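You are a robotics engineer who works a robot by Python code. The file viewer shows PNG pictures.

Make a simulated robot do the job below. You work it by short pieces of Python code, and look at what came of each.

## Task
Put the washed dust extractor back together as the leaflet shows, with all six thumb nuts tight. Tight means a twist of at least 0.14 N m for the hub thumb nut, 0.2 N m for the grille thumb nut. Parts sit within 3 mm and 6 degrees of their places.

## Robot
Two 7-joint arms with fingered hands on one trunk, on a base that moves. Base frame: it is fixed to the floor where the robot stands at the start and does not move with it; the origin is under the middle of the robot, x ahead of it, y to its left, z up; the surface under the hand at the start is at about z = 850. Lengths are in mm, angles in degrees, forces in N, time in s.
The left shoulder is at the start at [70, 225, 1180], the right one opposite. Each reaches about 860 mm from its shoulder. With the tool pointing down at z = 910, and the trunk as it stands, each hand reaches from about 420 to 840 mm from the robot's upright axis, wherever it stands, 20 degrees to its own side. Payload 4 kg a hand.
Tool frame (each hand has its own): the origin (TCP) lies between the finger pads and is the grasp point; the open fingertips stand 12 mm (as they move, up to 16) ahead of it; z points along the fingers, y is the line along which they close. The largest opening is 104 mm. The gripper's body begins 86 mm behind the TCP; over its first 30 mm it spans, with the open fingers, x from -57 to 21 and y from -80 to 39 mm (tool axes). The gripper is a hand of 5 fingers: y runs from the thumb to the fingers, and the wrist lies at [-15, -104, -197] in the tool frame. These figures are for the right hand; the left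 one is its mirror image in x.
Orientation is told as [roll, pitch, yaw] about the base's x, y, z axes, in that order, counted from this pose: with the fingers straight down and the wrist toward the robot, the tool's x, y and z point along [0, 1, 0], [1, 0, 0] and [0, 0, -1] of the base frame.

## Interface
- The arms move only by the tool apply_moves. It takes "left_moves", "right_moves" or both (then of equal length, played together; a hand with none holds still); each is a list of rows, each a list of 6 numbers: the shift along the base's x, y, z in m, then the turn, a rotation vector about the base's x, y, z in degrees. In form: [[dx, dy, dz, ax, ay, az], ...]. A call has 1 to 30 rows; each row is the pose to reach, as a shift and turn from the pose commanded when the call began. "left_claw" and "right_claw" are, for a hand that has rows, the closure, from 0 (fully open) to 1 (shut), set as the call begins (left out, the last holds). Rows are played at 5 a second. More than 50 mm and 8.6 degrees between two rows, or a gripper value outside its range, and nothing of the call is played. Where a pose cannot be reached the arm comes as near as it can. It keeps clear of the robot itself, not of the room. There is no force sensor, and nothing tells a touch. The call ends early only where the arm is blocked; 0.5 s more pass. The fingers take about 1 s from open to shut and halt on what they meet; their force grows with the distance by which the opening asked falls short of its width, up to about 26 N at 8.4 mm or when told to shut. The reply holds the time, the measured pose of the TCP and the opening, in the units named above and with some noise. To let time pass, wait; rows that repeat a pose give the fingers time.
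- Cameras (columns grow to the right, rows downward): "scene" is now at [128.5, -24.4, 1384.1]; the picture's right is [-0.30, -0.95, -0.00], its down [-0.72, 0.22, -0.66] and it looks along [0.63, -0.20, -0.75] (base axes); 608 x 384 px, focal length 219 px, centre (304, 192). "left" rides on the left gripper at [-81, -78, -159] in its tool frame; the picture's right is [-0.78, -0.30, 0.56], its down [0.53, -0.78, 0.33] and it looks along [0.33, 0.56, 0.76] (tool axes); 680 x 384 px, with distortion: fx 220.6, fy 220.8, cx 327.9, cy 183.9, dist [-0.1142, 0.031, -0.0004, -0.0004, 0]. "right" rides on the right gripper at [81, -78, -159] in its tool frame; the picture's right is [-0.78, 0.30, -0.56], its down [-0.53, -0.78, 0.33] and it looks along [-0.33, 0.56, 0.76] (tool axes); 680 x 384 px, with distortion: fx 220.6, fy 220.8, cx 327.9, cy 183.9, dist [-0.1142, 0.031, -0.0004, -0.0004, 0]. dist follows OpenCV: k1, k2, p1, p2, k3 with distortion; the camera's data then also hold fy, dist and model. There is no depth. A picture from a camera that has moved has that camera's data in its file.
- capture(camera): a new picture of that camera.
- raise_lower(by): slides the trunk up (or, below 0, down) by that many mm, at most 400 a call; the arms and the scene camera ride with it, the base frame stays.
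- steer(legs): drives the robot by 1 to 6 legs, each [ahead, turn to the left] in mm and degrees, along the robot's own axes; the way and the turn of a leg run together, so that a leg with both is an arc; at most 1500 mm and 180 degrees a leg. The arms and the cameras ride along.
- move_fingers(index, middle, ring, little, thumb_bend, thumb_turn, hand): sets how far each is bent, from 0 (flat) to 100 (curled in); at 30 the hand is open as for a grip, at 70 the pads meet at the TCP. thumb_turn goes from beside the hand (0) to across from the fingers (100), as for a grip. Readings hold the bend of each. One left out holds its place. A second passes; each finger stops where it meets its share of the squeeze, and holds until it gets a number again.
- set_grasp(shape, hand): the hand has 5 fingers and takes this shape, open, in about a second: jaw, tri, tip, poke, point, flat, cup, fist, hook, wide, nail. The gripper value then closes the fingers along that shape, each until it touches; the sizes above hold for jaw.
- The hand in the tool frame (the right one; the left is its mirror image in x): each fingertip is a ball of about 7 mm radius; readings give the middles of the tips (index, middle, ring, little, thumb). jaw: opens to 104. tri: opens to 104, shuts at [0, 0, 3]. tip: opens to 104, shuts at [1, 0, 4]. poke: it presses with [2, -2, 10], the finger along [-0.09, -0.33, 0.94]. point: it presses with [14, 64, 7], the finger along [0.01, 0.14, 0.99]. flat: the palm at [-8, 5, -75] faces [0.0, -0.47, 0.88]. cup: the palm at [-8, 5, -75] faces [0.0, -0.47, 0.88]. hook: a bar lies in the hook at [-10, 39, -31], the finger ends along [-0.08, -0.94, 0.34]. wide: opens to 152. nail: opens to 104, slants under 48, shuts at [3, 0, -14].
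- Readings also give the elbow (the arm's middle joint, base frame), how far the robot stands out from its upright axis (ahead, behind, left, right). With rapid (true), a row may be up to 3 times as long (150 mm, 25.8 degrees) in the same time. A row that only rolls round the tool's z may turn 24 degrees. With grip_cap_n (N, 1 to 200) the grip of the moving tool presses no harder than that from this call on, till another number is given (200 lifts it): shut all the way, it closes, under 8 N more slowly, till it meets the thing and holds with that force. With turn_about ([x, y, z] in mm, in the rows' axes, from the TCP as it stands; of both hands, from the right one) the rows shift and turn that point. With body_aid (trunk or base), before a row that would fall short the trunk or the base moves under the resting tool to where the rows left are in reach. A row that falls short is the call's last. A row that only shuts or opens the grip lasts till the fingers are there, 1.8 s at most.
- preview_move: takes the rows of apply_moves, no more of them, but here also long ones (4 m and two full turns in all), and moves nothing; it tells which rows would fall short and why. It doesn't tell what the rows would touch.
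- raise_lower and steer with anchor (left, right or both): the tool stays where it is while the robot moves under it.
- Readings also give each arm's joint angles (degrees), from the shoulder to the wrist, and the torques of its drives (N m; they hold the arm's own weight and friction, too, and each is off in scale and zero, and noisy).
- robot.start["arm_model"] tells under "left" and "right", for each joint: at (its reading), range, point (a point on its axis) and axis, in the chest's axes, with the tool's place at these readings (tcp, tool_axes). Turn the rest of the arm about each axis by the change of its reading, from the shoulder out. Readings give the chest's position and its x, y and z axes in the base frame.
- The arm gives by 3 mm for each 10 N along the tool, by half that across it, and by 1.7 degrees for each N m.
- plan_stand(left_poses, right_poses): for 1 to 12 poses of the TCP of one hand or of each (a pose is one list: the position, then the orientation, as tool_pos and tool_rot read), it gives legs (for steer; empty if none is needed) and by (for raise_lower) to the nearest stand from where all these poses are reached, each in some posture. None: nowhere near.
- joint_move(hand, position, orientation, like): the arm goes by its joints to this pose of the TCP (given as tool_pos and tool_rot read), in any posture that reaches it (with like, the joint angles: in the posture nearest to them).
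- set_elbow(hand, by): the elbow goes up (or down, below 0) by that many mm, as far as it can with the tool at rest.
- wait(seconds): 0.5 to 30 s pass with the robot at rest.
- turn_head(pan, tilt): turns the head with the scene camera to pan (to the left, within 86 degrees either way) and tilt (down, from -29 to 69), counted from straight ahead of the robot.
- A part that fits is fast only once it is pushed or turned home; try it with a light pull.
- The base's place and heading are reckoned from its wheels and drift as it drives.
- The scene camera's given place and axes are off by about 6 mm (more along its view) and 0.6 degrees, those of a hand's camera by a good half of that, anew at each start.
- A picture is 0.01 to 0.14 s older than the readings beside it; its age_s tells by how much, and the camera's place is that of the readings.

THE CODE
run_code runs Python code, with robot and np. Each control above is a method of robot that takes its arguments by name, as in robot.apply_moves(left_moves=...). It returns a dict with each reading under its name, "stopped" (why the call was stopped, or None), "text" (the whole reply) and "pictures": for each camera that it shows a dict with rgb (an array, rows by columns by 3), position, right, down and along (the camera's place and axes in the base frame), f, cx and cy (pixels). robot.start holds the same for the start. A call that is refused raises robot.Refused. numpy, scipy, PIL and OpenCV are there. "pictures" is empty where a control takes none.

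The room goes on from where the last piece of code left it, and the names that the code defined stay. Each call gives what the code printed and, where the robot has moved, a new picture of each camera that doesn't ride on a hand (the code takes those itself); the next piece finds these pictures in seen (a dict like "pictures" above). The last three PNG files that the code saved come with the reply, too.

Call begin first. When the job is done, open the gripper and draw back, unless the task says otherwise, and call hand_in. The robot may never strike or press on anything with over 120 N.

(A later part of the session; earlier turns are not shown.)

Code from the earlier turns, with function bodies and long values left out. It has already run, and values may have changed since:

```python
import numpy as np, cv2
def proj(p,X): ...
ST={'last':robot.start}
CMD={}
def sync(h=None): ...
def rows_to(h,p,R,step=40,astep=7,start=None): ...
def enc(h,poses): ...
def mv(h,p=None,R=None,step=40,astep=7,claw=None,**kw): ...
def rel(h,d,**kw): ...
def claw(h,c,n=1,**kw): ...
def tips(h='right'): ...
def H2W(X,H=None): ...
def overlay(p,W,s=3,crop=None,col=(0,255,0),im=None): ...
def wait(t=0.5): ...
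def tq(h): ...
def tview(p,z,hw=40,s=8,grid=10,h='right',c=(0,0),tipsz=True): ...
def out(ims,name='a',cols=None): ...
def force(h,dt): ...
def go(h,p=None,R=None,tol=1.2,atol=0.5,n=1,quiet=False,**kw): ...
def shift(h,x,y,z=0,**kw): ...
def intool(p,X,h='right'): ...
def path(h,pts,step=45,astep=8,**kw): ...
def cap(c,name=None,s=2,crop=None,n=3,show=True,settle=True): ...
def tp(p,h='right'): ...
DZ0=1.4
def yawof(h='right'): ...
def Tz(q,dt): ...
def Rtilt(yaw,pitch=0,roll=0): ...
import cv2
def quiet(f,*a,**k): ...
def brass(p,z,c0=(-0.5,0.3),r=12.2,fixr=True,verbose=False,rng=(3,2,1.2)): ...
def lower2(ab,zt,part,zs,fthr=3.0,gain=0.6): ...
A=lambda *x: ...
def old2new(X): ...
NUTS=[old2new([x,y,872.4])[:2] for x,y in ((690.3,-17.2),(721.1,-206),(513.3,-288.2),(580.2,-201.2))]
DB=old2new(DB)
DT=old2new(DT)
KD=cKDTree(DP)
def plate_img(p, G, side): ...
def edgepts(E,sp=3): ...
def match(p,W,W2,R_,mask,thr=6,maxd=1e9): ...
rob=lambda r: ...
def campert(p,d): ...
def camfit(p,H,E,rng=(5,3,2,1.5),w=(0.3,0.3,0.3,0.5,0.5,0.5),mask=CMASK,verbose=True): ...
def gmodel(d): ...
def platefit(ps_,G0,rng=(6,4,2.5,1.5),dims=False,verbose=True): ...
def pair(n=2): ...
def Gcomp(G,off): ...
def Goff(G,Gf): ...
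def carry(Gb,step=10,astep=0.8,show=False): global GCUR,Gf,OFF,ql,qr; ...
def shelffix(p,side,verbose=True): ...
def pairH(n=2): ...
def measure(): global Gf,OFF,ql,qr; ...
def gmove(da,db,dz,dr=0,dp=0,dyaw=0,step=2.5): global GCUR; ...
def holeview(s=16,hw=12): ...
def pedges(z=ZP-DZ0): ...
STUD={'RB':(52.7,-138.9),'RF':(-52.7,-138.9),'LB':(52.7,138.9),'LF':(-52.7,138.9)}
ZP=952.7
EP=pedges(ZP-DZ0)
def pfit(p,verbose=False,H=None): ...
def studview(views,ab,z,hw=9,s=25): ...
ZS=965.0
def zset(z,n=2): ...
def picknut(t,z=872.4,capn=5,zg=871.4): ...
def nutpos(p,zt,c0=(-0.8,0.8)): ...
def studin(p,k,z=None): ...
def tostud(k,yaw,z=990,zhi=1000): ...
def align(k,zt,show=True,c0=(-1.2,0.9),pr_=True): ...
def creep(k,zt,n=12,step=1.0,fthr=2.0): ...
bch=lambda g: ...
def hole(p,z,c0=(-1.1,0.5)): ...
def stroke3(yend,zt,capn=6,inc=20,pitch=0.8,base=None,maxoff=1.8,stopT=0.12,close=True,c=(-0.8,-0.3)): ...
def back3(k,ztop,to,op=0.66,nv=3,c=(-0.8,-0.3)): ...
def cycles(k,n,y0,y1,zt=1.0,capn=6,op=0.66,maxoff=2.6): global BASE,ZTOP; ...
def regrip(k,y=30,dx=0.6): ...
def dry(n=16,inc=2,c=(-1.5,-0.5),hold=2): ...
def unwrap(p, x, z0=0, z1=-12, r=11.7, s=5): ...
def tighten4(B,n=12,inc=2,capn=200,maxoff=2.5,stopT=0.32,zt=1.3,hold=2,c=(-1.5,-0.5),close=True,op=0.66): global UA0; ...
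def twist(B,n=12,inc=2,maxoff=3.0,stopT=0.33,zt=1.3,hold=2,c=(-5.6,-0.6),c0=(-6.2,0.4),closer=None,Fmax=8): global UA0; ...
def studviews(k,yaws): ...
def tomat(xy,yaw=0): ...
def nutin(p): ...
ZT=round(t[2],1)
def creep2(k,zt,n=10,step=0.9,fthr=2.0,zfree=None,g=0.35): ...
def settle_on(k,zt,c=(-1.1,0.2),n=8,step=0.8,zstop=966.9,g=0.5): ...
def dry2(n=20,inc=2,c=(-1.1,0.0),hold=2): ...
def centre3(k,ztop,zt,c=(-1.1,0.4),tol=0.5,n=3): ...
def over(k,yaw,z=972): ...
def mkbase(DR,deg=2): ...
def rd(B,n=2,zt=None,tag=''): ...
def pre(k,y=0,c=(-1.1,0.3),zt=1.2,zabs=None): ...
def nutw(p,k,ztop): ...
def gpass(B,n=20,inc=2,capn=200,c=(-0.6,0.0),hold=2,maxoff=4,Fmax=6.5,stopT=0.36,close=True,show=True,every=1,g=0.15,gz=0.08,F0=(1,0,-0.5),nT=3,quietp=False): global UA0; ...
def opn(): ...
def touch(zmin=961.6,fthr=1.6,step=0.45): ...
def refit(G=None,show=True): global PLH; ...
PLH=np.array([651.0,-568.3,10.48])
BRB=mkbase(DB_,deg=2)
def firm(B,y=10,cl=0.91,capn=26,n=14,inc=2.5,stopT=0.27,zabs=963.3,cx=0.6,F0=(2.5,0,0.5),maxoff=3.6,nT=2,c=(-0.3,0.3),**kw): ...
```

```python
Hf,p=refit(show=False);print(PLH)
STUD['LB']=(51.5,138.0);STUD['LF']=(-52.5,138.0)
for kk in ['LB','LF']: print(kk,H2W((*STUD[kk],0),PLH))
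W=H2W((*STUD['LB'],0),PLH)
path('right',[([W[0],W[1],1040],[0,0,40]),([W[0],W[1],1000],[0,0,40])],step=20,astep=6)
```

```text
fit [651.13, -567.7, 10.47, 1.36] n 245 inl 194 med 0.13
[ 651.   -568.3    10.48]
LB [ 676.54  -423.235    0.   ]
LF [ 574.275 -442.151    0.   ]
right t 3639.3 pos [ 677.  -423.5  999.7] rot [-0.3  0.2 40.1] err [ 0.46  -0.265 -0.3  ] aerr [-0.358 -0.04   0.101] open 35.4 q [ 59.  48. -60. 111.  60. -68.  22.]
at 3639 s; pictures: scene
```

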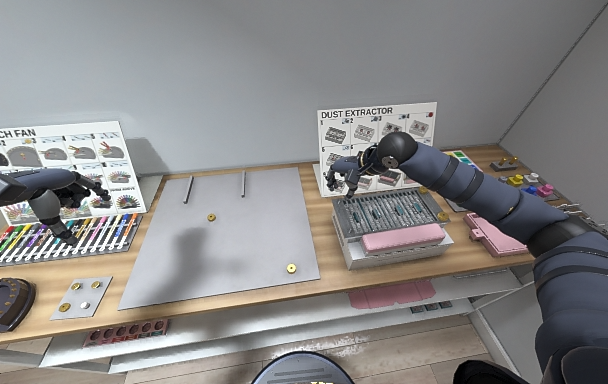

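```python
W=H2W((*STUD['LB'],0),PLH)
for y in (100,-40,-60,-80):
    ps=rows_to('right',[W[0],W[1],966],Rtilt(y),100,10);r=robot.preview_move(right_moves=enc('right',ps));print(y,r['text'][:400].replace('\n',' | '))
print([(j['range']) for j in robot.start['arm_model']['right']['joints']] if 'joints' in robot.start['arm_model']['right'] else robot.start['arm_model']['right'])
```

```text
100 every row is in reach | right fingertips at the last pose, as now bent (base frame): [[664.0, -401.0, 963.0], [681.0, -398.0, 963.0], [702.0, -426.0, 1023.0], [714.0, -425.0, 1029.0], [681.0, -449.0, 964.0]]
-40 every row is in reach | right fingertips at the last pose, as now bent (base frame): [[702.0, -433.0, 963.0], [690.0, -447.0, 963.0], [656.0, -438.0, 1023.0], [648.0, -446.0, 1029.0], [657.0, -407.0, 964.0]]
-60 every row is in reach | right fingertips at the last pose, as now bent (base frame): [[697.0, -441.0, 963.0], [682.0, -450.0, 963.0], [653.0, -430.0, 1023.0], [642.0, -435.0, 1029.0], [664.0, -401.0, 964.0]]
-80 every row is in reach | right fingertips at the last pose, as now bent (base frame): [[690.0, -447.0, 963.0], [672.0, -450.0, 963.0], [652.0, -421.0, 1023.0], [640.0, -422.0, 1029.0], [672.0, -398.0, 964.0]]
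{'at': [70.49, 72.7, -19.65, 112.62, -98.08, 109.12, -150.88], 'range': [[-66.0, 170.0], [-23.0, 147.0], [-147.0, 147.0], [2.0, 144.0], [-164.0, 164.0], [-115.0, 115.0], [-172.0, 172.0]], 'point': [[69.8, -154.9, 0.1], [69.8, -224.9, 0.1], [97.6, -319.4, -9.7], [174.7, -537.9, -17.0], [230.4, -509.2, 62.4], [327.7, -412.3, 222.3], [360.9, -412.3, 178.4]], 'axis': [[0.0, -1.0, 0.0001], [-0.3338, -0.0001, -0.9426], [0.2804, -0.9548, -0.0992], [-0.7353, -0.28, 0.6172], [0.4617, 0.4597, 0.7586], [-0.3879, 0.8738, -0.2933], [0.6025, -0.0004, -0.7981]], 'slides': [False, False, False, False, False, False, False], 'tcp': [432.3, -397.4, 25.2], 'tool_axes': [[0.0006, 1.0, -0.0001], [1.0, -0.0006, 0.0009], [0.0009, -0.0001, -1.0]]}
at 3639 s; pictures: scene
```

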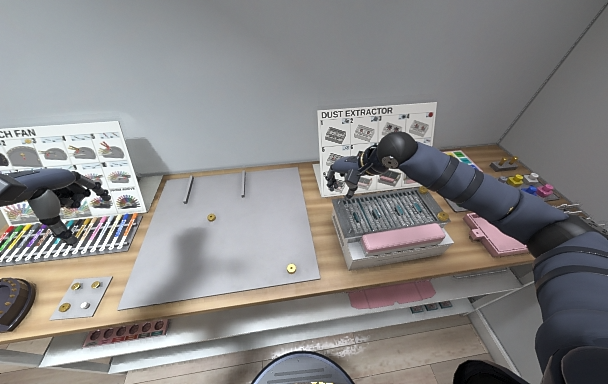

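```python
print(DB,DT);print(KD if 'KD' in globals() else '')
DB__=np.array(DB,float);DT__=np.array(DT,float)
n_=np.cross(DB__[1]-DB__[0],DT__[0]-DB__[0]);n_/=np.linalg.norm(n_);n_*=-np.sign(n_[0])
for kk in ('RB','LB'):
  W=H2W((*STUD[kk],0),PLH)
  for y in (80,40,0,-40,-70,-100):
    R=Rtilt(y);P=np.array([W[0],W[1],966]);pts=np.array([[81,-78,-159],[110,-90,-159],[24,74,-40],[-58,60,-60],[24,-68,-100],[-15,-104,-197]])
    X=P+pts@R.T;print(kk,y,np.round((X-DB__[0])@n_))
```

```text
[ 785.688 -380.643  857.   ] [ 917.482 -359.332 1112.   ]
<scipy.spatial._ckdtree.cKDTree object at 0x7fecbdcd35a0>
Traceback (most recent call last):
  File "code355", line 3, in <module>
    n_=np.cross(DB__[1]-DB__[0],DT__[0]-DB__[0]);n_/=np.linalg.norm(n_);n_*=-np.sign(n_[0])
ValueError: At least one array has zero dimension
at 3639 s; pictures: none, as the robot has not moved
```

```python
VLB=studviews('LB',[90,40,-10,-60])
```

```text
right t 3642.4 pos [ 676.4 -422.2  987.4] rot [-0.4  0.  90.2] err [-0.14   1.035 -0.6  ] aerr [ 0.001 -0.4    0.2  ] open 35.4 q [ 62.  43. -59.  91.  96. -74. -46.]
fit [648.93, -570.39, 10.27, 1.38] n 105 inl 102 med 0.13
right t 3645.9 pos [ 675.3 -423.   987.1] rot [-0.1  0.1 40.1] err [-1.24   0.235 -0.9  ] aerr [-0.141  0.012  0.1  ] open 35.4 q [ 59.  49. -61. 111.  59. -66.  22.]
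fit [650.26, -568.77, 10.13, 1.35] n 114 inl 108 med 0.13
right t 3649.6 pos [ 677.1 -423.5  989.1] rot [-0.1  0.  -9.9] err [ 0.56  -0.265  1.1  ] aerr [-0.098  0.017  0.1  ] open 35.4 q [ 58.  37. -62. 115.  32. -99.  75.]
fit [653.2, -569.16, 10.32, 1.39] n 70 inl 69 med 0.12
right t 3653.2 pos [ 676.4 -423.9  988.2] rot [ -0.1  -0.1 -59.9] err [-0.14  -0.665  0.2  ] aerr [-0.137  0.036  0.1  ] open 35.4 q [  81.   26.  -90.   99.   55. -114.  133.]
fit [653.76, -568.2, 10.65, 1.43] n 114 inl 92 med 0.15
at 3654 s; pictures: scene, a.png
```

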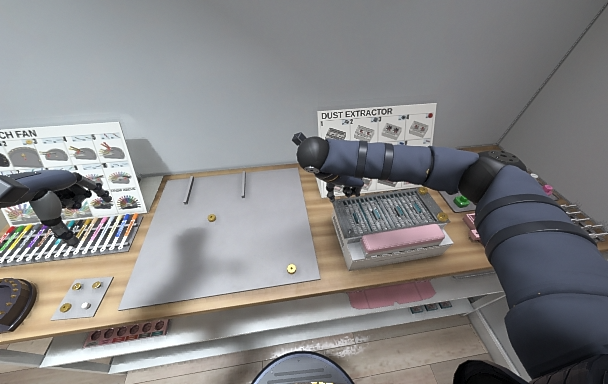

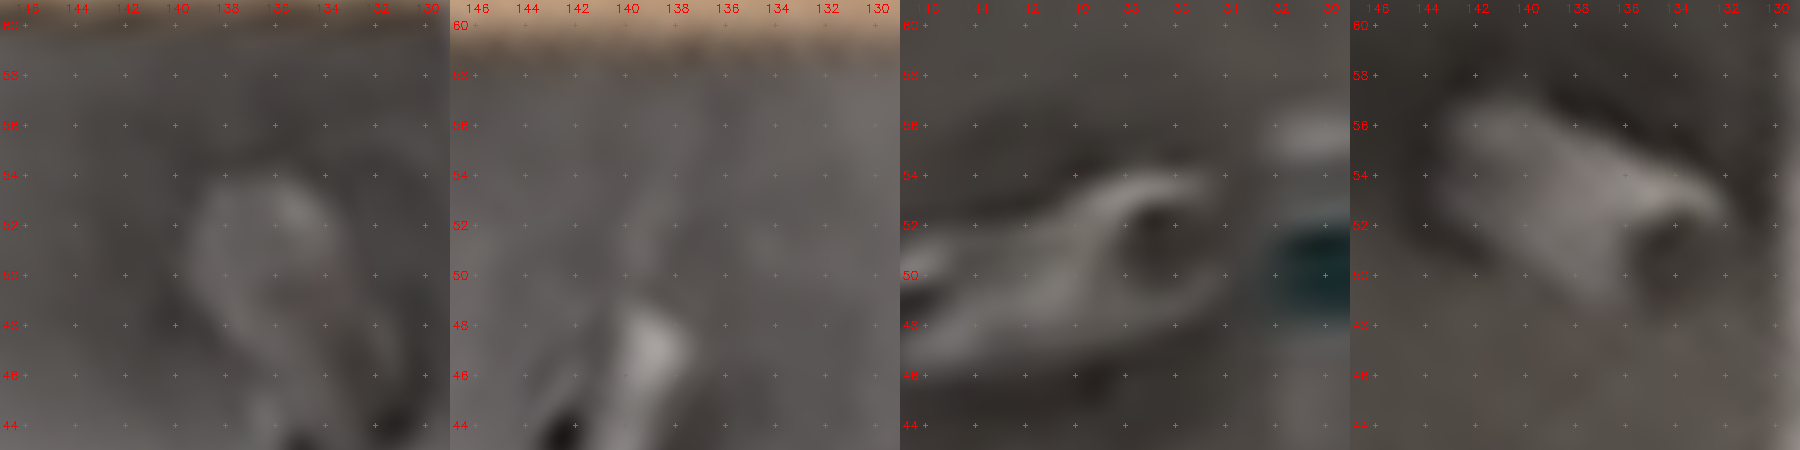

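```python
ims=[]
for p in VLB:
    Hf=p['Hf'];f=lambda X,H:H2W(X,H)+[0,0,H[3]]
    ims.append(cv2.resize(overlay(p,[(f(a,Hf),f(b,Hf)) for a,b in EP],2,(100,40,480,384)),None,fx=1,fy=1))
out(ims,'a',cols=2)
```

```text
at 3654 s; pictures: a.png
```

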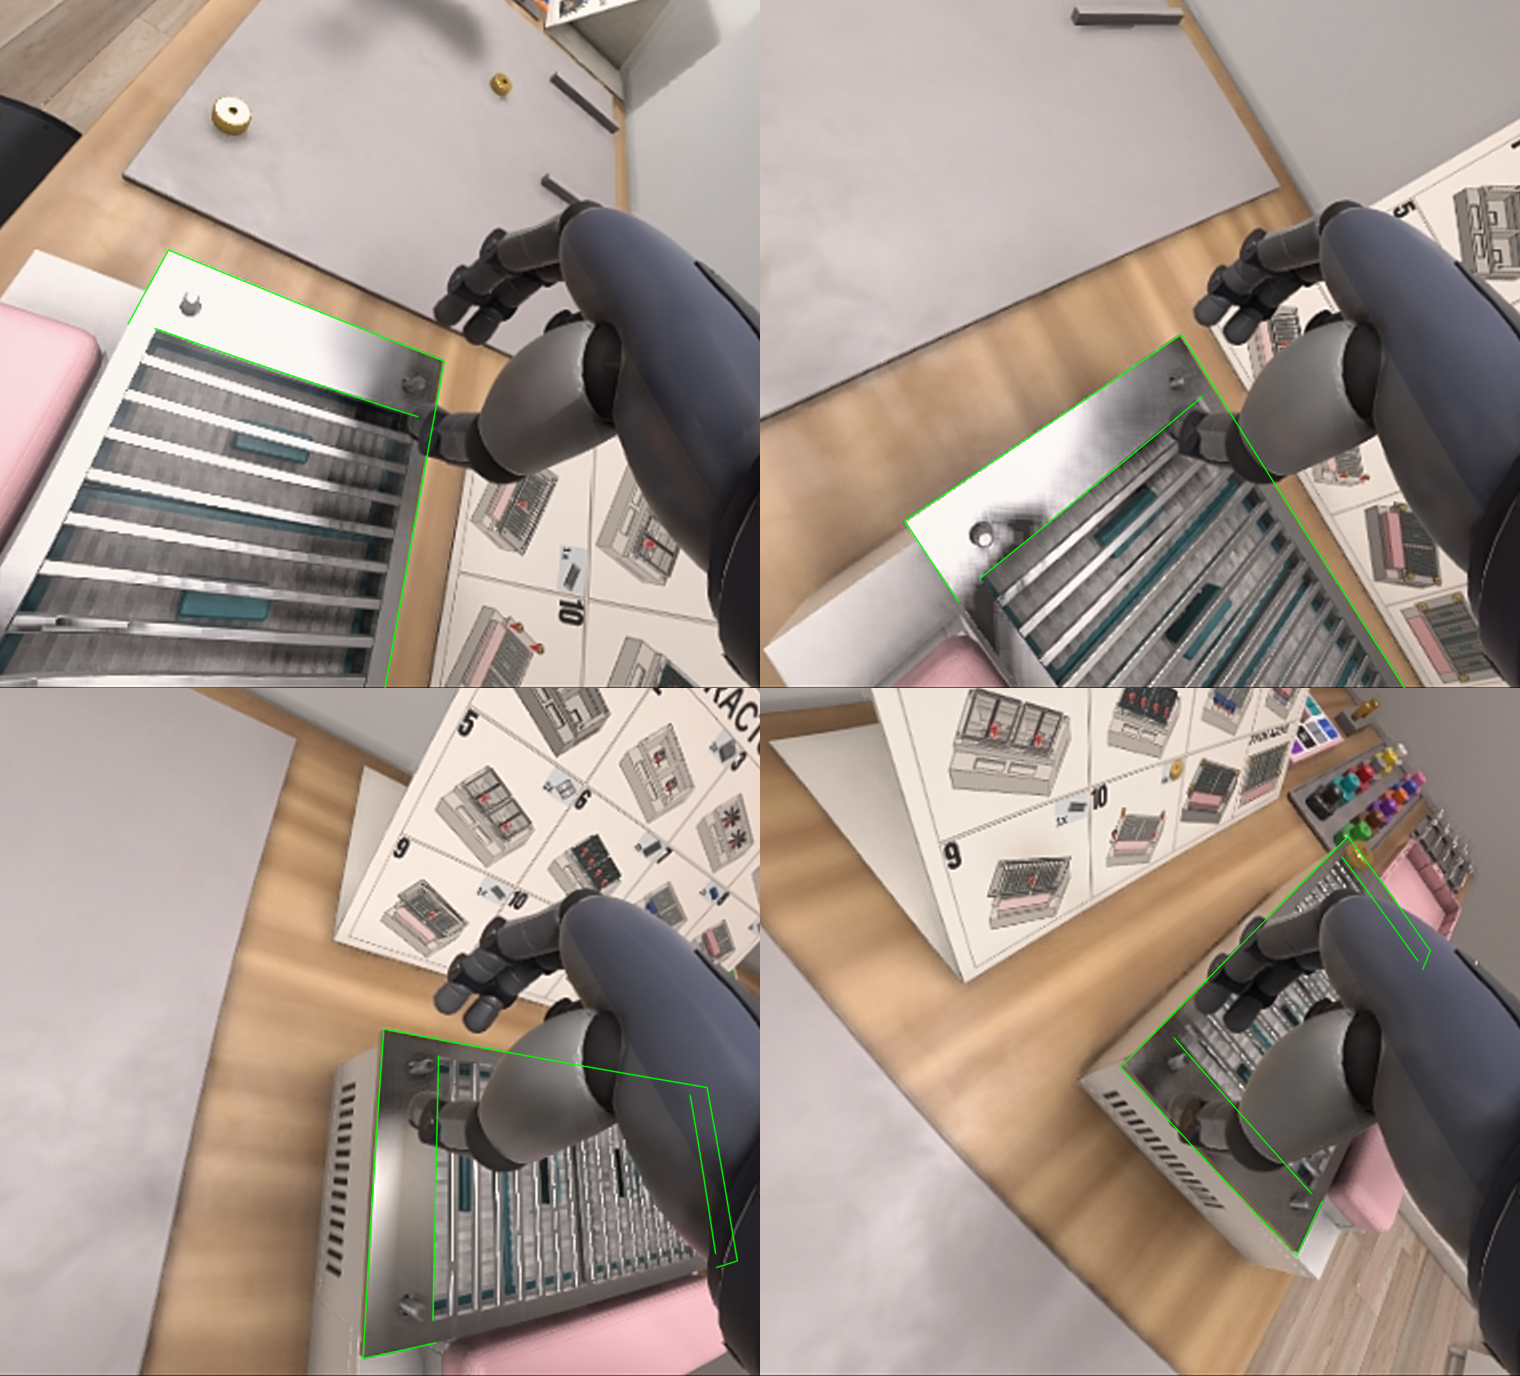

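```python
def stretch(im,lo=1,hi=99.5):
    a,b=np.percentile(im,[lo,hi]);return np.clip((im.astype(float)-a)*255/(b-a),0,255).astype(np.uint8)
def studbig(p,ab,z,hw=14,s=16,mark=None):
    Hf=p['Hf'];aa=np.arange(ab[0]+hw,ab[0]-hw,-1/s);bb=np.arange(ab[1]+hw,ab[1]-hw,-1/s);A,Bb=np.meshgrid(aa,bb,indexing='ij')
    X=H2W(np.c_[A.ravel(),Bb.ravel(),np.full(A.size,z+Hf[3]-DZ0)],Hf);uv=proj(p,X).astype(np.float32)
    im=stretch(cv2.remap(p['rgb'],uv[:,0].reshape(A.shape),uv[:,1].reshape(A.shape),cv2.INTER_LANCZOS4)).copy()
    m=ab if mark is None else mark
    th=np.radians(np.arange(0,361,10))
    for zz,r,col in [(ZS,2.0,(0,255,255)),(ZS-1,3.0,(255,255,0)),(ZP,3.0,(255,0,255))]:
        Xc=H2W(np.c_[m[0]+r*np.cos(th),m[1]+r*np.sin(th),np.full(len(th),zz+Hf[3]-DZ0)],Hf);c=np.array(p['position']);t=(z+Hf[3]-DZ0-c[2])/(Xc[:,2]-c[2]);Y=c+(Xc-c)*t[:,None]
        d=Y[:,:2]-Hf[:2];ang=np.radians(Hf[2]);a_=d@[np.cos(ang),np.sin(ang)];b_=d@[-np.sin(ang),np.cos(ang)]
        for u,v in zip((ab[1]+hw-b_)*s,(ab[0]+hw-a_)*s): cv2.circle(im,(int(u),int(v)),1,col,-1)
    for t in range(-hw+2,hw,4):
        cv2.putText(im,str(int(ab[1]+t)),(int((hw-t)*s)-14,12),0,0.4,(255,0,0));cv2.putText(im,str(int(ab[0]+t)),(0,int((hw-t)*s)+4),0,0.4,(255,0,0))
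    return im
out([studbig(VLB[0],(50,137),ZS,mark=(51.3,136.5)),studbig(VLB[1],(50,137),ZS,mark=(51.3,138.5)),studbig(VLB[2],(50,139),ZS,mark=(51.0,136.6)),studbig(VLB[3],(52,137),ZS,mark=(50.5,134))],'a',cols=4)
```

```text
at 3654 s; pictures: a.png
```

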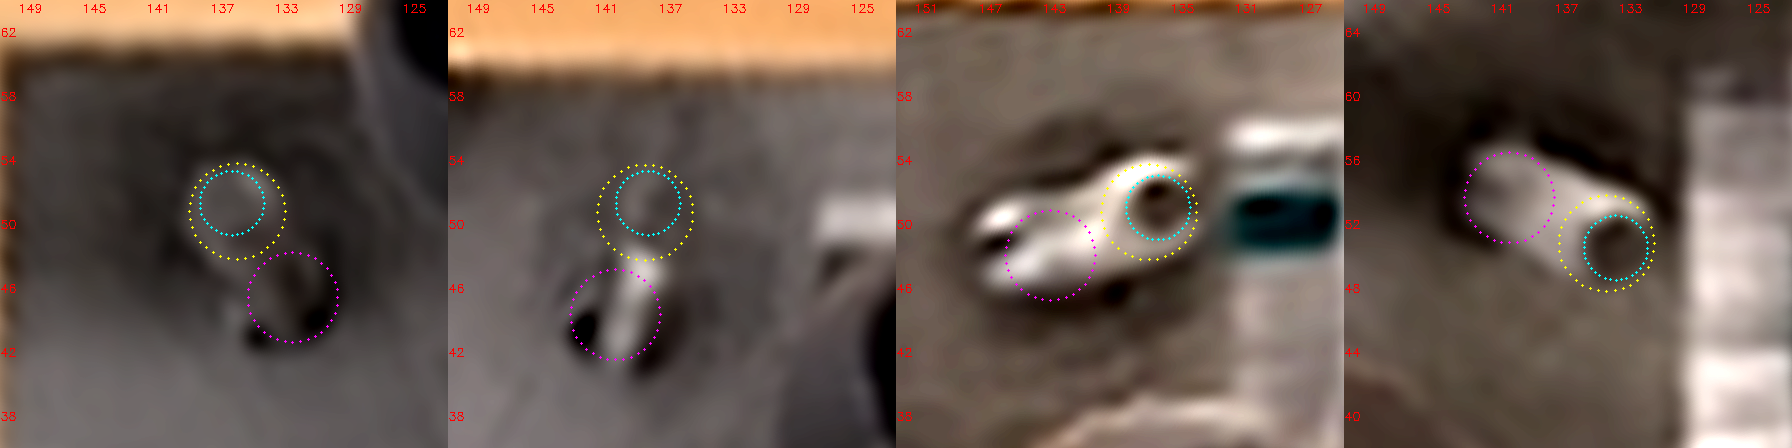

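```python
STUD['LB']=(51.3,136.6);STUD['LF']=(-52.6,137.0)
rel('right',[0,0,10],quiet=True);mv('right',None,Rtilt(20),astep=7,quiet=True)
VLF=studviews('LF',[20,60,90])
out([studbig(p,(-53,137),ZS,mark=STUD['LF']) for p in VLF],'a',cols=4)
```

```text
right t 3660.0 pos [ 575.4 -442.4  987.8] rot [-0.2  0.1 20.1] err [ 1.042  0.753 -0.2  ] aerr [-0.222  0.025  0.1  ] open 35.4 q [  87.   58. -101.  136.   43.  -68.   73.]
fit [651.57, -567.63, 10.48, 1.4] n 12 inl 12 med 0.1
right t 3662.7 pos [ 573.8 -442.6  987.7] rot [-0.1  0.  60.1] err [-0.558  0.553 -0.3  ] aerr [-0.05  -0.087  0.1  ] open 35.4 q [  91.   64. -104.  127.   76.  -43.   11.]
fit [649.08, -570.22, 10.17, 1.4] n 30 inl 25 med 0.12
right t 3665.0 pos [ 573.8 -442.9  988.4] rot [-0.3  0.2 90.1] err [-0.558  0.253  0.4  ] aerr [-0.2   -0.3    0.101] open 35.4 q [ 88.  61. -99. 115. 108. -50. -40.]
fit [647.73, -571.25, 9.78, 1.39] n 35 inl 35 med 0.13
at 3666 s; pictures: scene, a.png
```

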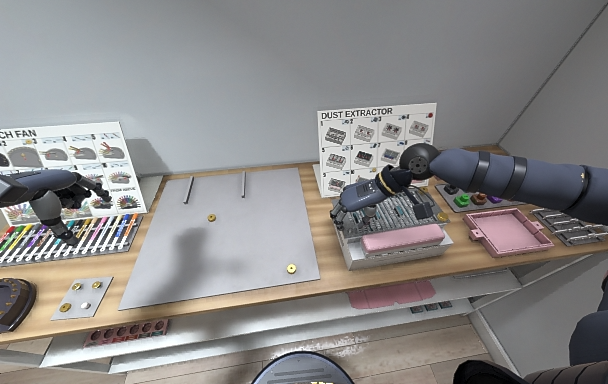

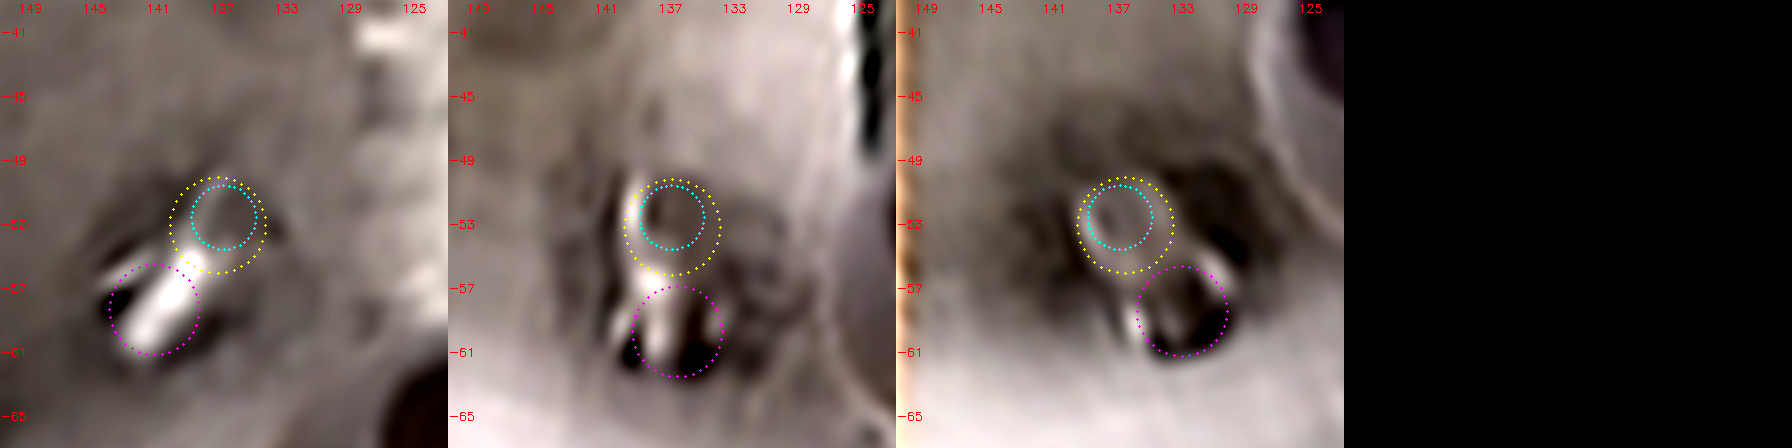

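```python
STUD['LF']=(-52.6,136.7);PITCH=-2.0
def RT(y): return Rtilt(y,PITCH)
def overnut(xy,yaw=0,z=872.4):
    P=CMD['right'][0];y0=yawof()
    path('right',[([P[0],P[1],1010],RT(y0)),([xy[0],xy[1],1010],RT(yaw)),([xy[0],xy[1],920],RT(yaw))],step=22,astep=6,quiet=True)
    go('right',[xy[0],xy[1],912],RT(yaw),quiet=False)
    p=cap('right');x=brass(p,z,rng=(4,3,2,1.2),verbose=True);t=intool(p,x);print(t)
    return p,t
def tostud(k,yaw,z=990,zhi=1000):
    W=H2W((*STUD[k],0),PLH);P=CMD['right'][0];y0=yawof()
    path('right',[([P[0],P[1],zhi],RT(y0)),([W[0],W[1],zhi],RT(yaw)),([W[0],W[1],z],RT(yaw))],step=18,astep=4)
claw('right',0.62,2,grip_cap_n=5)
p,t=overnut(NUTS[2],40);out([tview(p,872.4,30,6)],'a')
```

```text
right t 3671.6 pos [ 508.3 -284.1  913. ] rot [ 0.  -1.9 40.1] err [0.28  0.497 1.   ] aerr [-0.064  0.077  0.1  ] open 38.8 q [  76.   30. -107.  130.   26.  -69.   79.]
circle [506.86, -284.23, 872.4, 12.2] n 35 med 0.16
[  0.995  -1.919 -40.273]
at 3672 s; pictures: scene, a.png
```

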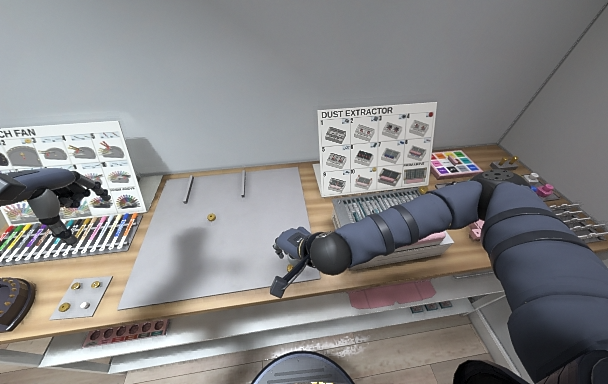

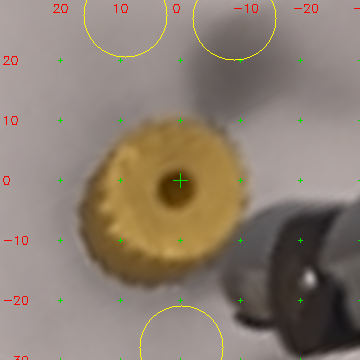

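```python
def pick2(t,z=872.4,zg=871.5):
    global ZT
    p=cap('right',n=1,settle=False)
    shift('right',t[0]+0.6,t[1]+0.2,878-tp(p)[2],step=12,quiet=True)
    for i in range(5):
        p=cap('right');t=intool(p,hole(p,z,intool(p,brass(p,z))[:2]));e=t-[-0.7,0.1,z-zg];print(np.round(t,1))
        if np.hypot(*e[:2])<0.8 and abs(e[2])<0.45: break
        shift('right',*(0.5*e[:2]),0.8*e[2],step=4,quiet=True)
    claw('right',1.0,6,grip_cap_n=5);tips();p=cap('right');t=intool(p,hole(p,z));print('closed',np.round(t,1));ZT=round(t[2],1)
    for dz in (3,4,10):
        rel('right',[0,0,dz],step=4,quiet=True);p=cap('right');print(round(tp(p)[2],1),np.round(intool(p,hole(p,tp(p)[2]+ZT)),1))
    tips();out([tview(p,tp(p)[2]+ZT,24,10,tipsz=False)],'a');return p
p=pick2(t)
```

```text
[-0.3 -0.4 -4.5]
[-0.6  0.7 -0.8]
[-0.7 -0.2 -0.3]
[-0.3 -0.7  1.6]
[-0.4 -0.7  1.6]
tri open 14.7 bend [66.0, 63.0, 99.0, 100.0, 63.0, 100.0] tips [[8.4, 11.1, 3.6], [-9.0, 15.6, 3.8], [-24.8, -6.5, -61.8], [-36.8, -6.8, -66.8], [-0.3, -17.8, 3.1]]
closed [-2.4  0.2  0.6]
874.6 [-2.4  0.3  0.6]
878.1 [-2.4  0.3  0.6]
889.1 [-3.   0.   0.6]
tri open 16.4 bend [66.0, 63.0, 100.0, 100.0, 62.0, 100.0] tips [[8.8, 11.3, 3.9], [-9.0, 15.6, 3.8], [-24.7, -5.2, -63.6], [-37.2, -5.6, -69.6], [0.4, -16.4, 2.8]]
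at 3684 s; pictures: scene, a.png
```

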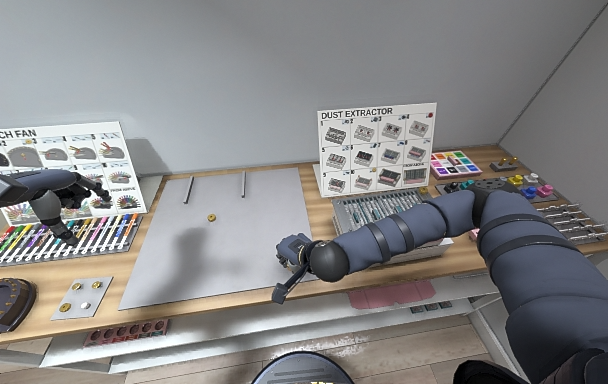

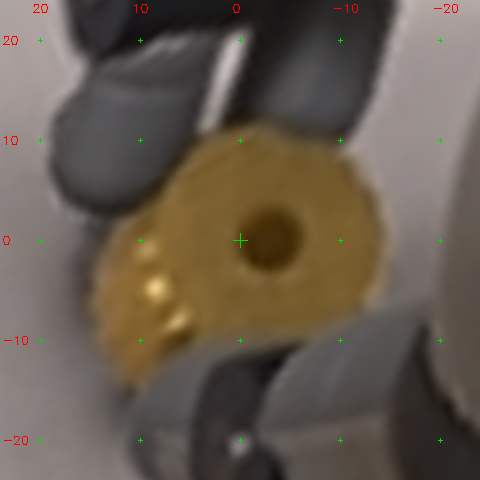

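```python
shift('right',0,0,-13,step=5,quiet=True);p=zset(872.4);claw('right',0.62,4);rel('right',[0,0,6],step=4,quiet=True)
p=cap('right');t=intool(p,brass(p,872.4,c0=(-2,0),verbose=True));print(t)
p=pick2(t,zg=871.9)
```

```text
circle [505.89, -287.13, 872.4, 12.2] n 32 med 0.26
[-1.423 -1.069 -6.92 ]
[-2.7  2.2 -6.9]
[-0.9  0.8 -0. ]
[-1.   0.5  0.1]
tri open 16.2 bend [65.0, 62.0, 100.0, 100.0, 64.0, 100.0] tips [[8.4, 14.1, 4.3], [-9.6, 16.8, 4.3], [-24.6, -6.4, -63.0], [-36.4, -7.3, -67.6], [1.1, -15.5, 3.8]]
closed [-1.5  1.6  0.2]
874.6 [-1.6  1.6  0.2]
878.8 [-1.6  1.6  0.2]
889.2 [-2.9  1.2  0.2]
tri open 15.7 bend [66.0, 62.0, 100.0, 100.0, 65.0, 100.0] tips [[8.1, 12.6, 2.5], [-8.0, 16.4, 3.2], [-26.1, -5.0, -63.0], [-36.5, -6.7, -68.9], [0.8, -15.6, 3.1]]
at 3700 s; pictures: scene, a.png
```

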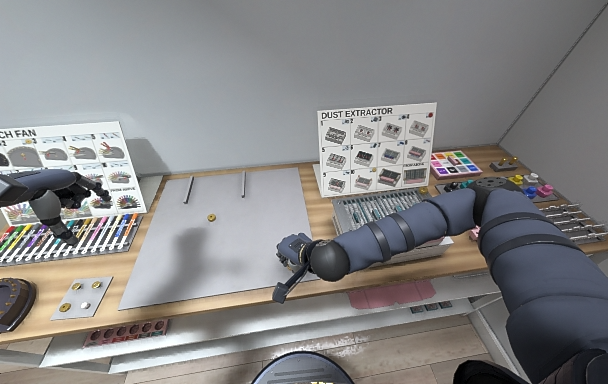

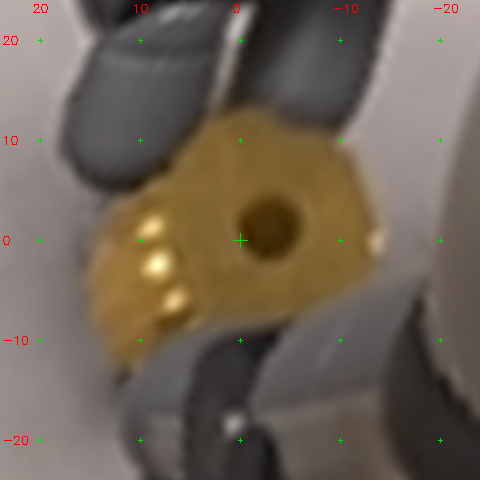

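```python
shift('right',0,0,-13,step=5,quiet=True);p=zset(873.0);claw('right',0.62,4);rel('right',[0,0,6],step=4,quiet=True)
p=cap('right');t=intool(p,brass(p,872.4,c0=(-2,0),verbose=True));print(t)
def pick2(t,z=872.4,zg=871.4,cl=0.84,capn=9):
    global ZT
    p=cap('right',n=1,settle=False)
    shift('right',0.7*(t[0]+0.1),0.7*t[1],877-tp(p)[2],step=12,quiet=True)
    for i in range(6):
        p=cap('right');t=intool(p,hole(p,z,intool(p,brass(p,z))[:2]));e=t-[0.0,0.1,z-zg];print(np.round(t,1))
        if np.hypot(*e[:2])<0.8 and abs(e[2])<0.45: break
        shift('right',*(0.45*e[:2]),0.7*e[2],step=4,quiet=True)
    claw('right',0.79,4,grip_cap_n=capn);tips();claw('right',cl,5);tips();p=cap('right');t=intool(p,hole(p,z));print('closed',np.round(t,1));ZT=round(t[2],1)
    for dz in (3,4,10):
        rel('right',[0,0,dz],step=4,quiet=True);p=cap('right');print(round(tp(p)[2],1),np.round(intool(p,hole(p,tp(p)[2]+ZT)),1))
    tips();out([tview(p,tp(p)[2]+ZT,24,10,tipsz=False)],'a');return p
p=pick2(t)
```

```text
circle [509.4, -286.67, 872.4, 12.2] n 33 med 0.18
[-1.575 -0.244 -6.451]
[-0.9  1.2 -4.2]
[-0.9  0.8 -0.7]
[-0.3 -0.2  0.4]
[-0.4  1.3  0.3]
[-0.1  0.9  1.6]
[0.2 0.4 1.1]
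tri open 22.2 bend [61.0, 62.0, 95.0, 96.0, 62.0, 100.0] tips [[8.9, 17.4, 3.5], [-8.9, 18.3, 3.8], [-25.0, -7.6, -55.1], [-36.4, -8.5, -61.3], [0.5, -19.3, 2.7]]
tri open 18.4 bend [64.0, 63.0, 100.0, 100.0, 64.0, 100.0] tips [[7.3, 15.1, 4.5], [-9.2, 17.0, 4.3], [-24.2, -5.9, -65.2], [-37.1, -5.9, -70.9], [0.4, -16.4, 2.9]]
closed [0.  2.3 1.1]
873.7 [-0.6  2.9  1.1]
877.4 [-0.6  2.7  1.1]
888.8 [-0.8  2.5  1.1]
tri open 19.9 bend [64.0, 63.0, 100.0, 100.0, 63.0, 100.0] tips [[9.7, 14.9, 3.6], [-9.4, 17.2, 2.6], [-24.9, -4.1, -65.8], [-37.1, -5.9, -70.9], [0.4, -14.7, 1.6]]
at 3720 s; pictures: scene, a.png
```

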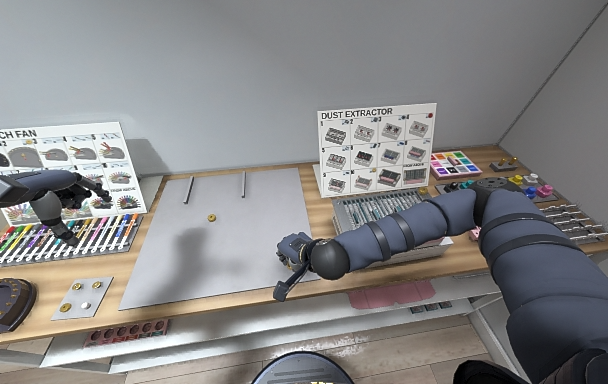

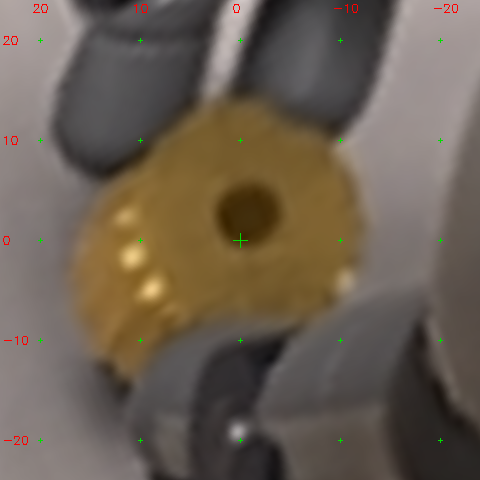

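```python
for i in range(4):
    quiet(wait,1.5);p=cap('right');print(np.round(intool(p,hole(p,tp(p)[2]+ZT,(-0.8,2.5))),1),ST['last']['right_opening'])
tips();out([tview(p,tp(p)[2]+ZT,24,10,tipsz=False)],'a')
```

```text
[-0.8  2.6  1.1] 19.9
[-0.4  1.9  1.1] 20.6
[-0.9  2.   1.1] 20.2
[-0.8  2.2  1.1] 20.4
tri open 20.4 bend [65.0, 64.0, 100.0, 100.0, 63.0, 100.0] tips [[8.4, 15.0, 3.1], [-8.5, 15.7, 2.7], [-24.9, -4.1, -65.8], [-37.1, -5.9, -70.9], [0.3, -15.9, 2.6]]
at 3728 s; pictures: scene, a.png
```

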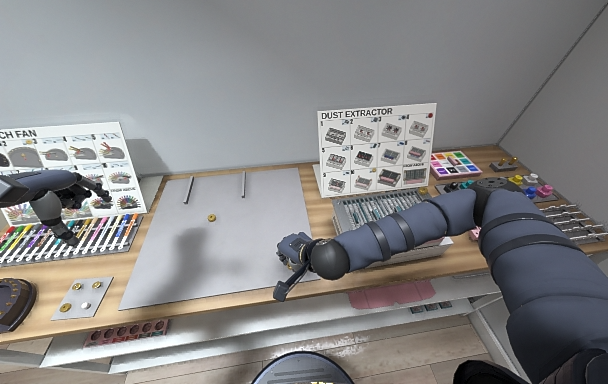

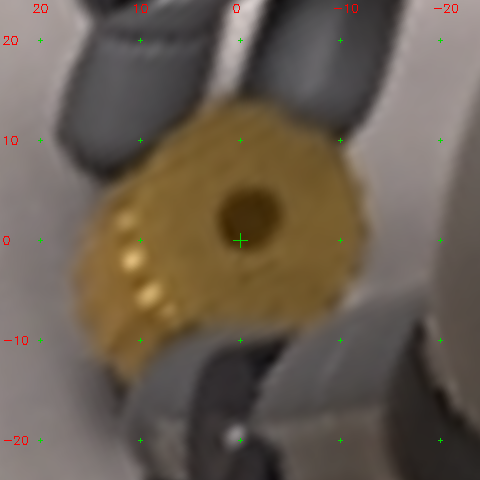

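```python
ZT=1.9;k='LB'
tostud(k,90,z=992)
wait(0.5);d,p,im=align(k,ZT,c0=(-0.5,1.7),show=False);tips()
P0=CMD['right'][0].copy();shift('right',-12,8,-6,quiet=True,step=8);wait(0.5)
p2=cap('right');pfit(p2,True)
out([cv2.resize(im,(448,448)),studbig(p2,(50,137),ZS,mark=STUD[k])],'a',cols=2)
```

```text
right t 3732.7 pos [ 677.9 -425.   991.9] rot [-0.3 -2.  89.9] err [ 1.302 -0.352 -0.1  ] aerr [-0.   -0.3  -0.11] open 20.4 q [ 85.  48. -94.  90. 117. -56. -54.]
hole [-0.5  1.8] stud [  2.8  -2.9 -26.7] d [ 3.3 -4.7] fit [ 648.6 -571.1   10.2    1.4] op 19.3 z 991.7
tri open 19.3 bend [64.0, 64.0, 100.0, 100.0, 63.0, 100.0] tips [[8.8, 15.1, 4.3], [-9.0, 16.7, 3.0], [-24.9, -4.1, -65.8], [-37.1, -5.9, -70.9], [-1.0, -14.3, 2.4]]
fit [649.52, -570.56, 10.3, 1.38] n 115 inl 113 med 0.14
at 3735 s; pictures: scene, a.png
```

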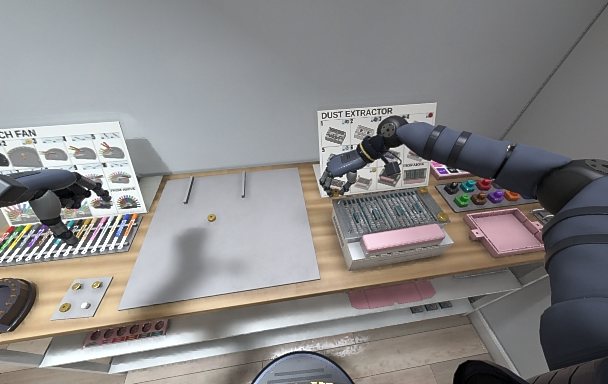

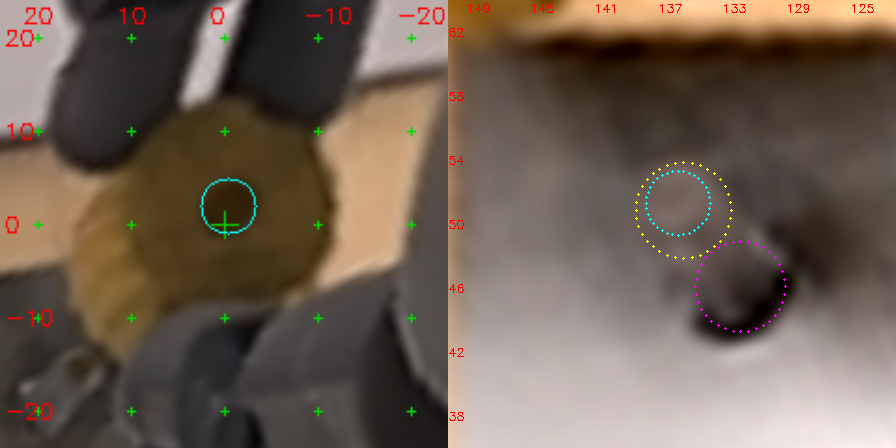

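```python
def hover(k,c0,zend=978.0,n=10):
    for i in range(n):
        d,p,im=align(k,ZT,show=False,c0=c0);z=tp(p)[2]
        assert np.hypot(*d)<25
        if np.hypot(*d)<0.6 and z<zend+0.8: break
        g=0.8 if np.hypot(*d)>4 else 0.45
        shift('right',*(g*d),-min(3 if z>982 else 1.5,max(0,z-zend)),quiet=True,step=8);wait(0.5)
    return d,p,im
def insert(k,c0,n=14,step=0.9,fthr=2.2,zstop=966.6):
    ims=[];hist=[tq('right')];d,p,im=align(k,ZT,show=False,c0=c0,pr_=False);h0=intool(p,hole(p,tp(p)[2]+ZT,c0))[:2];h=h0;z=tp(p)[2]
    for i in range(n):
        on=z<973.3
        e=(h-h0) if on else d
        ok=np.hypot(*e)<(1.0 if on else 0.8)
        shift('right',*np.clip((0.5 if on else 0.35)*e,-0.7,0.7),-step if ok else 0,quiet=True)
        d,p,im=align(k,ZT,show=False,c0=h,pr_=False);ims.append(im);h=intool(p,hole(p,tp(p)[2]+ZT,h))[:2];z=tp(p)[2]
        t=tq('right');F=force('right',t-np.median(hist[-4:],0));hist.append(t)
        print('z %.1f cmd %.1f'%(z,CMD['right'][0][2]),'hole',np.round(h,1),'d',np.round(d,1),'F',np.round(F,1),'op',ST['last']['right_opening'])
        if F[2]>fthr or np.linalg.norm(F)>2*fthr+1 or z<zstop: break
    out(ims[-16:],'a',cols=8);return p
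d,p,im=hover(k,(-0.5,1.8),zend=978.3)
if np.hypot(*d)<0.8: p=insert(k,(-0.5,1.8),n=8)
```

```text
hole [-0.4  1.8] stud [ 14.1 -10.8 -21.5] d [ 14.5 -12.6] fit [ 649.5 -570.5   10.3    1.4] op 18.4 z 986.5
hole [-0.2  1.7] stud [  3.1  -0.5 -18. ] d [ 3.3 -2.2] fit [ 650.1 -570.1   10.3    1.4] op 19.2 z 983.0
hole [-0.3  1.7] stud [  1.4   0.3 -15.4] d [ 1.7 -1.4] fit [ 649.5 -570.8   10.3    1.4] op 19.2 z 980.4
hole [-0.2  1.7] stud [  0.7   1.6 -14.7] d [ 0.9 -0.1] fit [ 650.2 -569.8   10.4    1.4] op 19.2 z 979.7
hole [-0.3  1.7] stud [ -0.3   2.1 -12. ] d [0.  0.5] fit [ 650.3 -570.6   10.3    1.4] op 19.2 z 977.0
z 976.9 cmd 976.2 hole [-0.3  1.7] d [0.2 0.5] F [-0.1 -0.6  0.4] op 19.2
z 975.9 cmd 975.3 hole [0.1 1.2] d [-0.2 -0.3] F [ 0.2  0.8 -0.6] op 19.4
z 973.6 cmd 974.4 hole [-0.1  1.4] d [ 0.5 -0.7] F [ 0.1 -0.2 -0. ] op 17.0
z 975.0 cmd 974.4 hole [0.  0.5] d [0.2 1.9] F [0.1 0.5 0.1] op 16.0
z 973.6 cmd 974.4 hole [-0.1  0.2] d [0.4 0.4] F [-0.1 -0.1  0.1] op 16.2
z 973.1 cmd 973.5 hole [-3.4  1. ] d [-0.2  1.6] F [-0.2 -0.5  0.4] op 17.5
z 974.0 cmd 973.5 hole [-3.4  0.9] d [ 3.1 -0.3] F [-0.   0.2  0.5] op 14.8
z 974.0 cmd 973.5 hole [-3.4  1. ] d [ 3.1 -0.5] F [-0.  -0.3  0.7] op 14.8
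at 3751 s; pictures: scene, a.png
```

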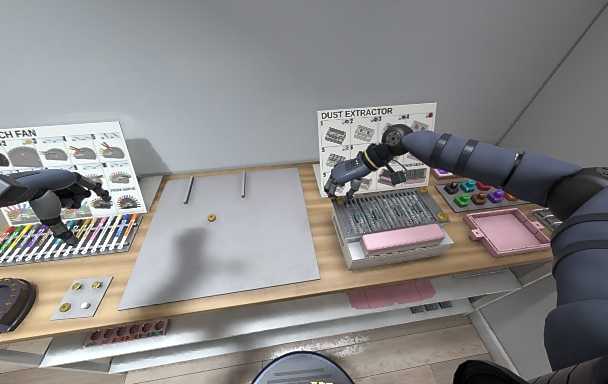

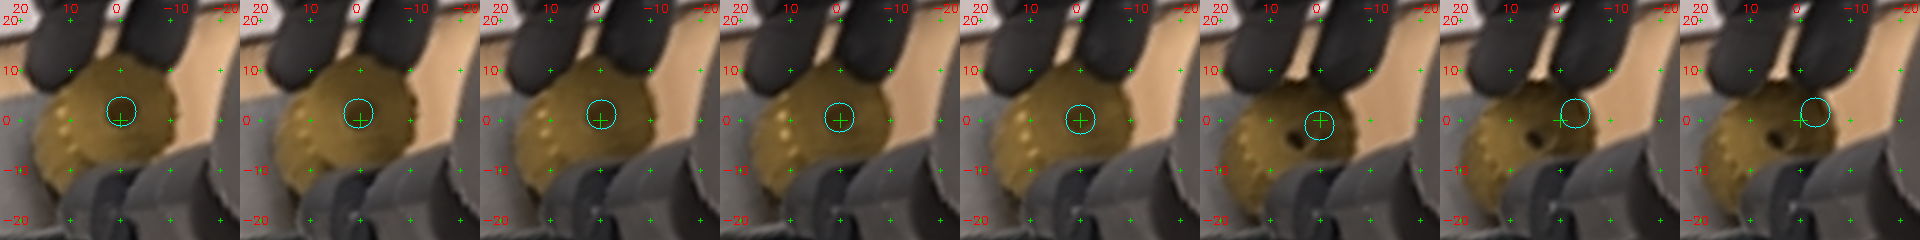

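```python
claw('right',0.66,3,grip_cap_n=6);sync('right');mv('right',None,RT(90),quiet=True)
ZTOP=968.3
p=cap('right');X=H2W((*STUD[k],ZTOP),pfit(p));x=hole(p,ZTOP,intool(p,X)[:2]);print(np.round(intool(p,X),1),np.round(intool(p,x),1),np.round(x-H2W((*STUD[k],ZTOP),PLH),1))
out([tview(p,ZTOP,30,8)],'a')
```

```text
[ 0.2  1.3 -5.2] [ 0.2  1.4 -5.2] [-1.3 -1.7 -0. ]
at 3754 s; pictures: scene, a.png
```

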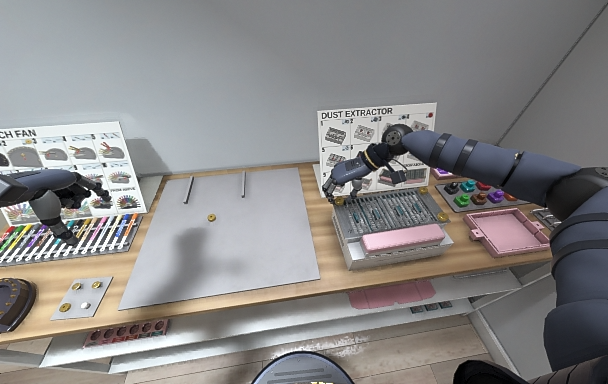

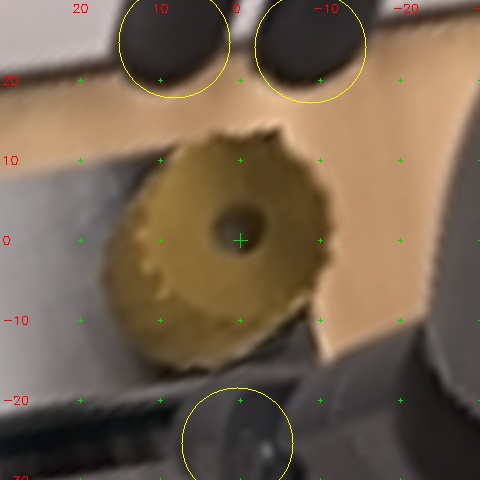

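```python
PLH=np.array([650.6,-569.4,10.38])
shift('right',0.6,0.6,-4,quiet=True,step=3)
pre(k,y=80,zabs=966.6,c=(-0.6,0.5));DLB=[dry2(n=19,inc=7,c=(-0.6,0.3))]
BLB=mkbase(DLB,deg=5)
print(np.round(DLB[0][0]['q']),np.round(DLB[0][-1]['q']),'resid',np.round([Tz(d['q'],d['t']-BLB(d['y']))[-1] for d in DLB[0]],2))
p=cap('right');print(np.round(intool(p,nutw(p,k,ZTOP)),1))
def run(B,y=80,n=19,inc=7,cl=0.85,capn=12,zt=1.8,F0=(0.5,0,0.3),stopT=0.12,**kw):
    pre(k,y=y,zabs=max(964.3,ZTOP-zt),c=(-0.4,0.5));claw('right',0.81,4,grip_cap_n=capn);claw('right',cl,4)
    D=gpass(B,close=False,inc=inc,n=n,stopT=stopT,maxoff=4,Fmax=5.5,c=(-0.5,0.4),F0=F0,nT=2,g=0.2,**kw);return D
D=run(BLB,F0=(0.5,0,1.5),every=2);opn()
```

```text
centre err [-0.2 -0.1 -0.4]
start [-0.9  0.7  1.7] z 966.6
[ 83.  50. -95.  95. 110. -48. -42.] [  82.   27.  -95.  102.   52. -109.  130.] resid [ 0.08  0.01 -0.03  0.01  0.    0.02  0.01 -0.03 -0.03  0.02  0.01 -0.    0.02  0.01 -0.04  0.02  0.    0.01 -0.01  0.  ]
[3.  1.4 2.4]
centre err [0.1 0.3 0. ]
start [-0.8  0.9  1.9] z 966.4
 80.0 op18.3 (-0.9, 0.8) T  0.09 Ft [ 0.2  0.5 -0.2] tips [[9.4, 12.9], [-8.9, 16.7], [0.1, -17.7]] z 966.5
 66.0 op17.3 (-0.3, 0.4) T  0.04 Ft [ 0.8 -0.1  0.1] tips [[7.2, 13.4], [-9.8, 17.2], [-0.9, -15.9]] z 965.2
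 52.0 op18.1 (-0.7, 1.3) T  0.01 Ft [-0.4  1.9  0.8] tips [[10.2, 13.9], [-8.8, 17.9], [-0.4, -15.8]] z 965.5
 38.0 op17.0 (-0.8, 1.0) T  0.05 Ft [1.5 0.6 0.8] tips [[8.3, 14.4], [-8.9, 16.7], [-0.1, -16.5]] z 966.3
 24.0 op17.5 (-0.6, 0.8) T  0.04 Ft [ 1.2  0.4 -0. ] tips [[7.6, 14.4], [-8.9, 16.7], [-0.1, -16.5]] z 965.8
 10.0 op17.5 (-0.2, 0.7) T  0.08 Ft [ 2.2  1.  -0.2] tips [[8.6, 14.1], [-9.4, 16.5], [-0.1, -16.5]] z 965.4
 -4.0 op17.5 (-0.5, 1.2) T  0.02 Ft [1.1 0.5 0.6] tips [[9.0, 14.2], [-9.4, 16.5], [-0.1, -16.5]] z 965.9
-18.0 op17.6 (-0.3, 0.9) T  0.06 Ft [2.3 1.7 2.2] tips [[7.7, 13.1], [-8.0, 16.8], [0.2, -16.0]] z 965.3
-32.0 op17.6 (-0.5, 0.7) T  0.04 Ft [-0.2  1.1  1. ] tips [[7.7, 13.1], [-8.0, 16.8], [0.2, -16.0]] z 965.5
-46.0 op17.7 (-0.1, 0.8) T  0.02 Ft [0.4 0.6 0.5] tips [[9.0, 13.3], [-8.7, 17.1], [1.5, -16.0]] z 965.4
None end -53 meanT 0.047 sd 0.024 maxF 3.0
at 3822 s; pictures: scene, w.png, u.png
```

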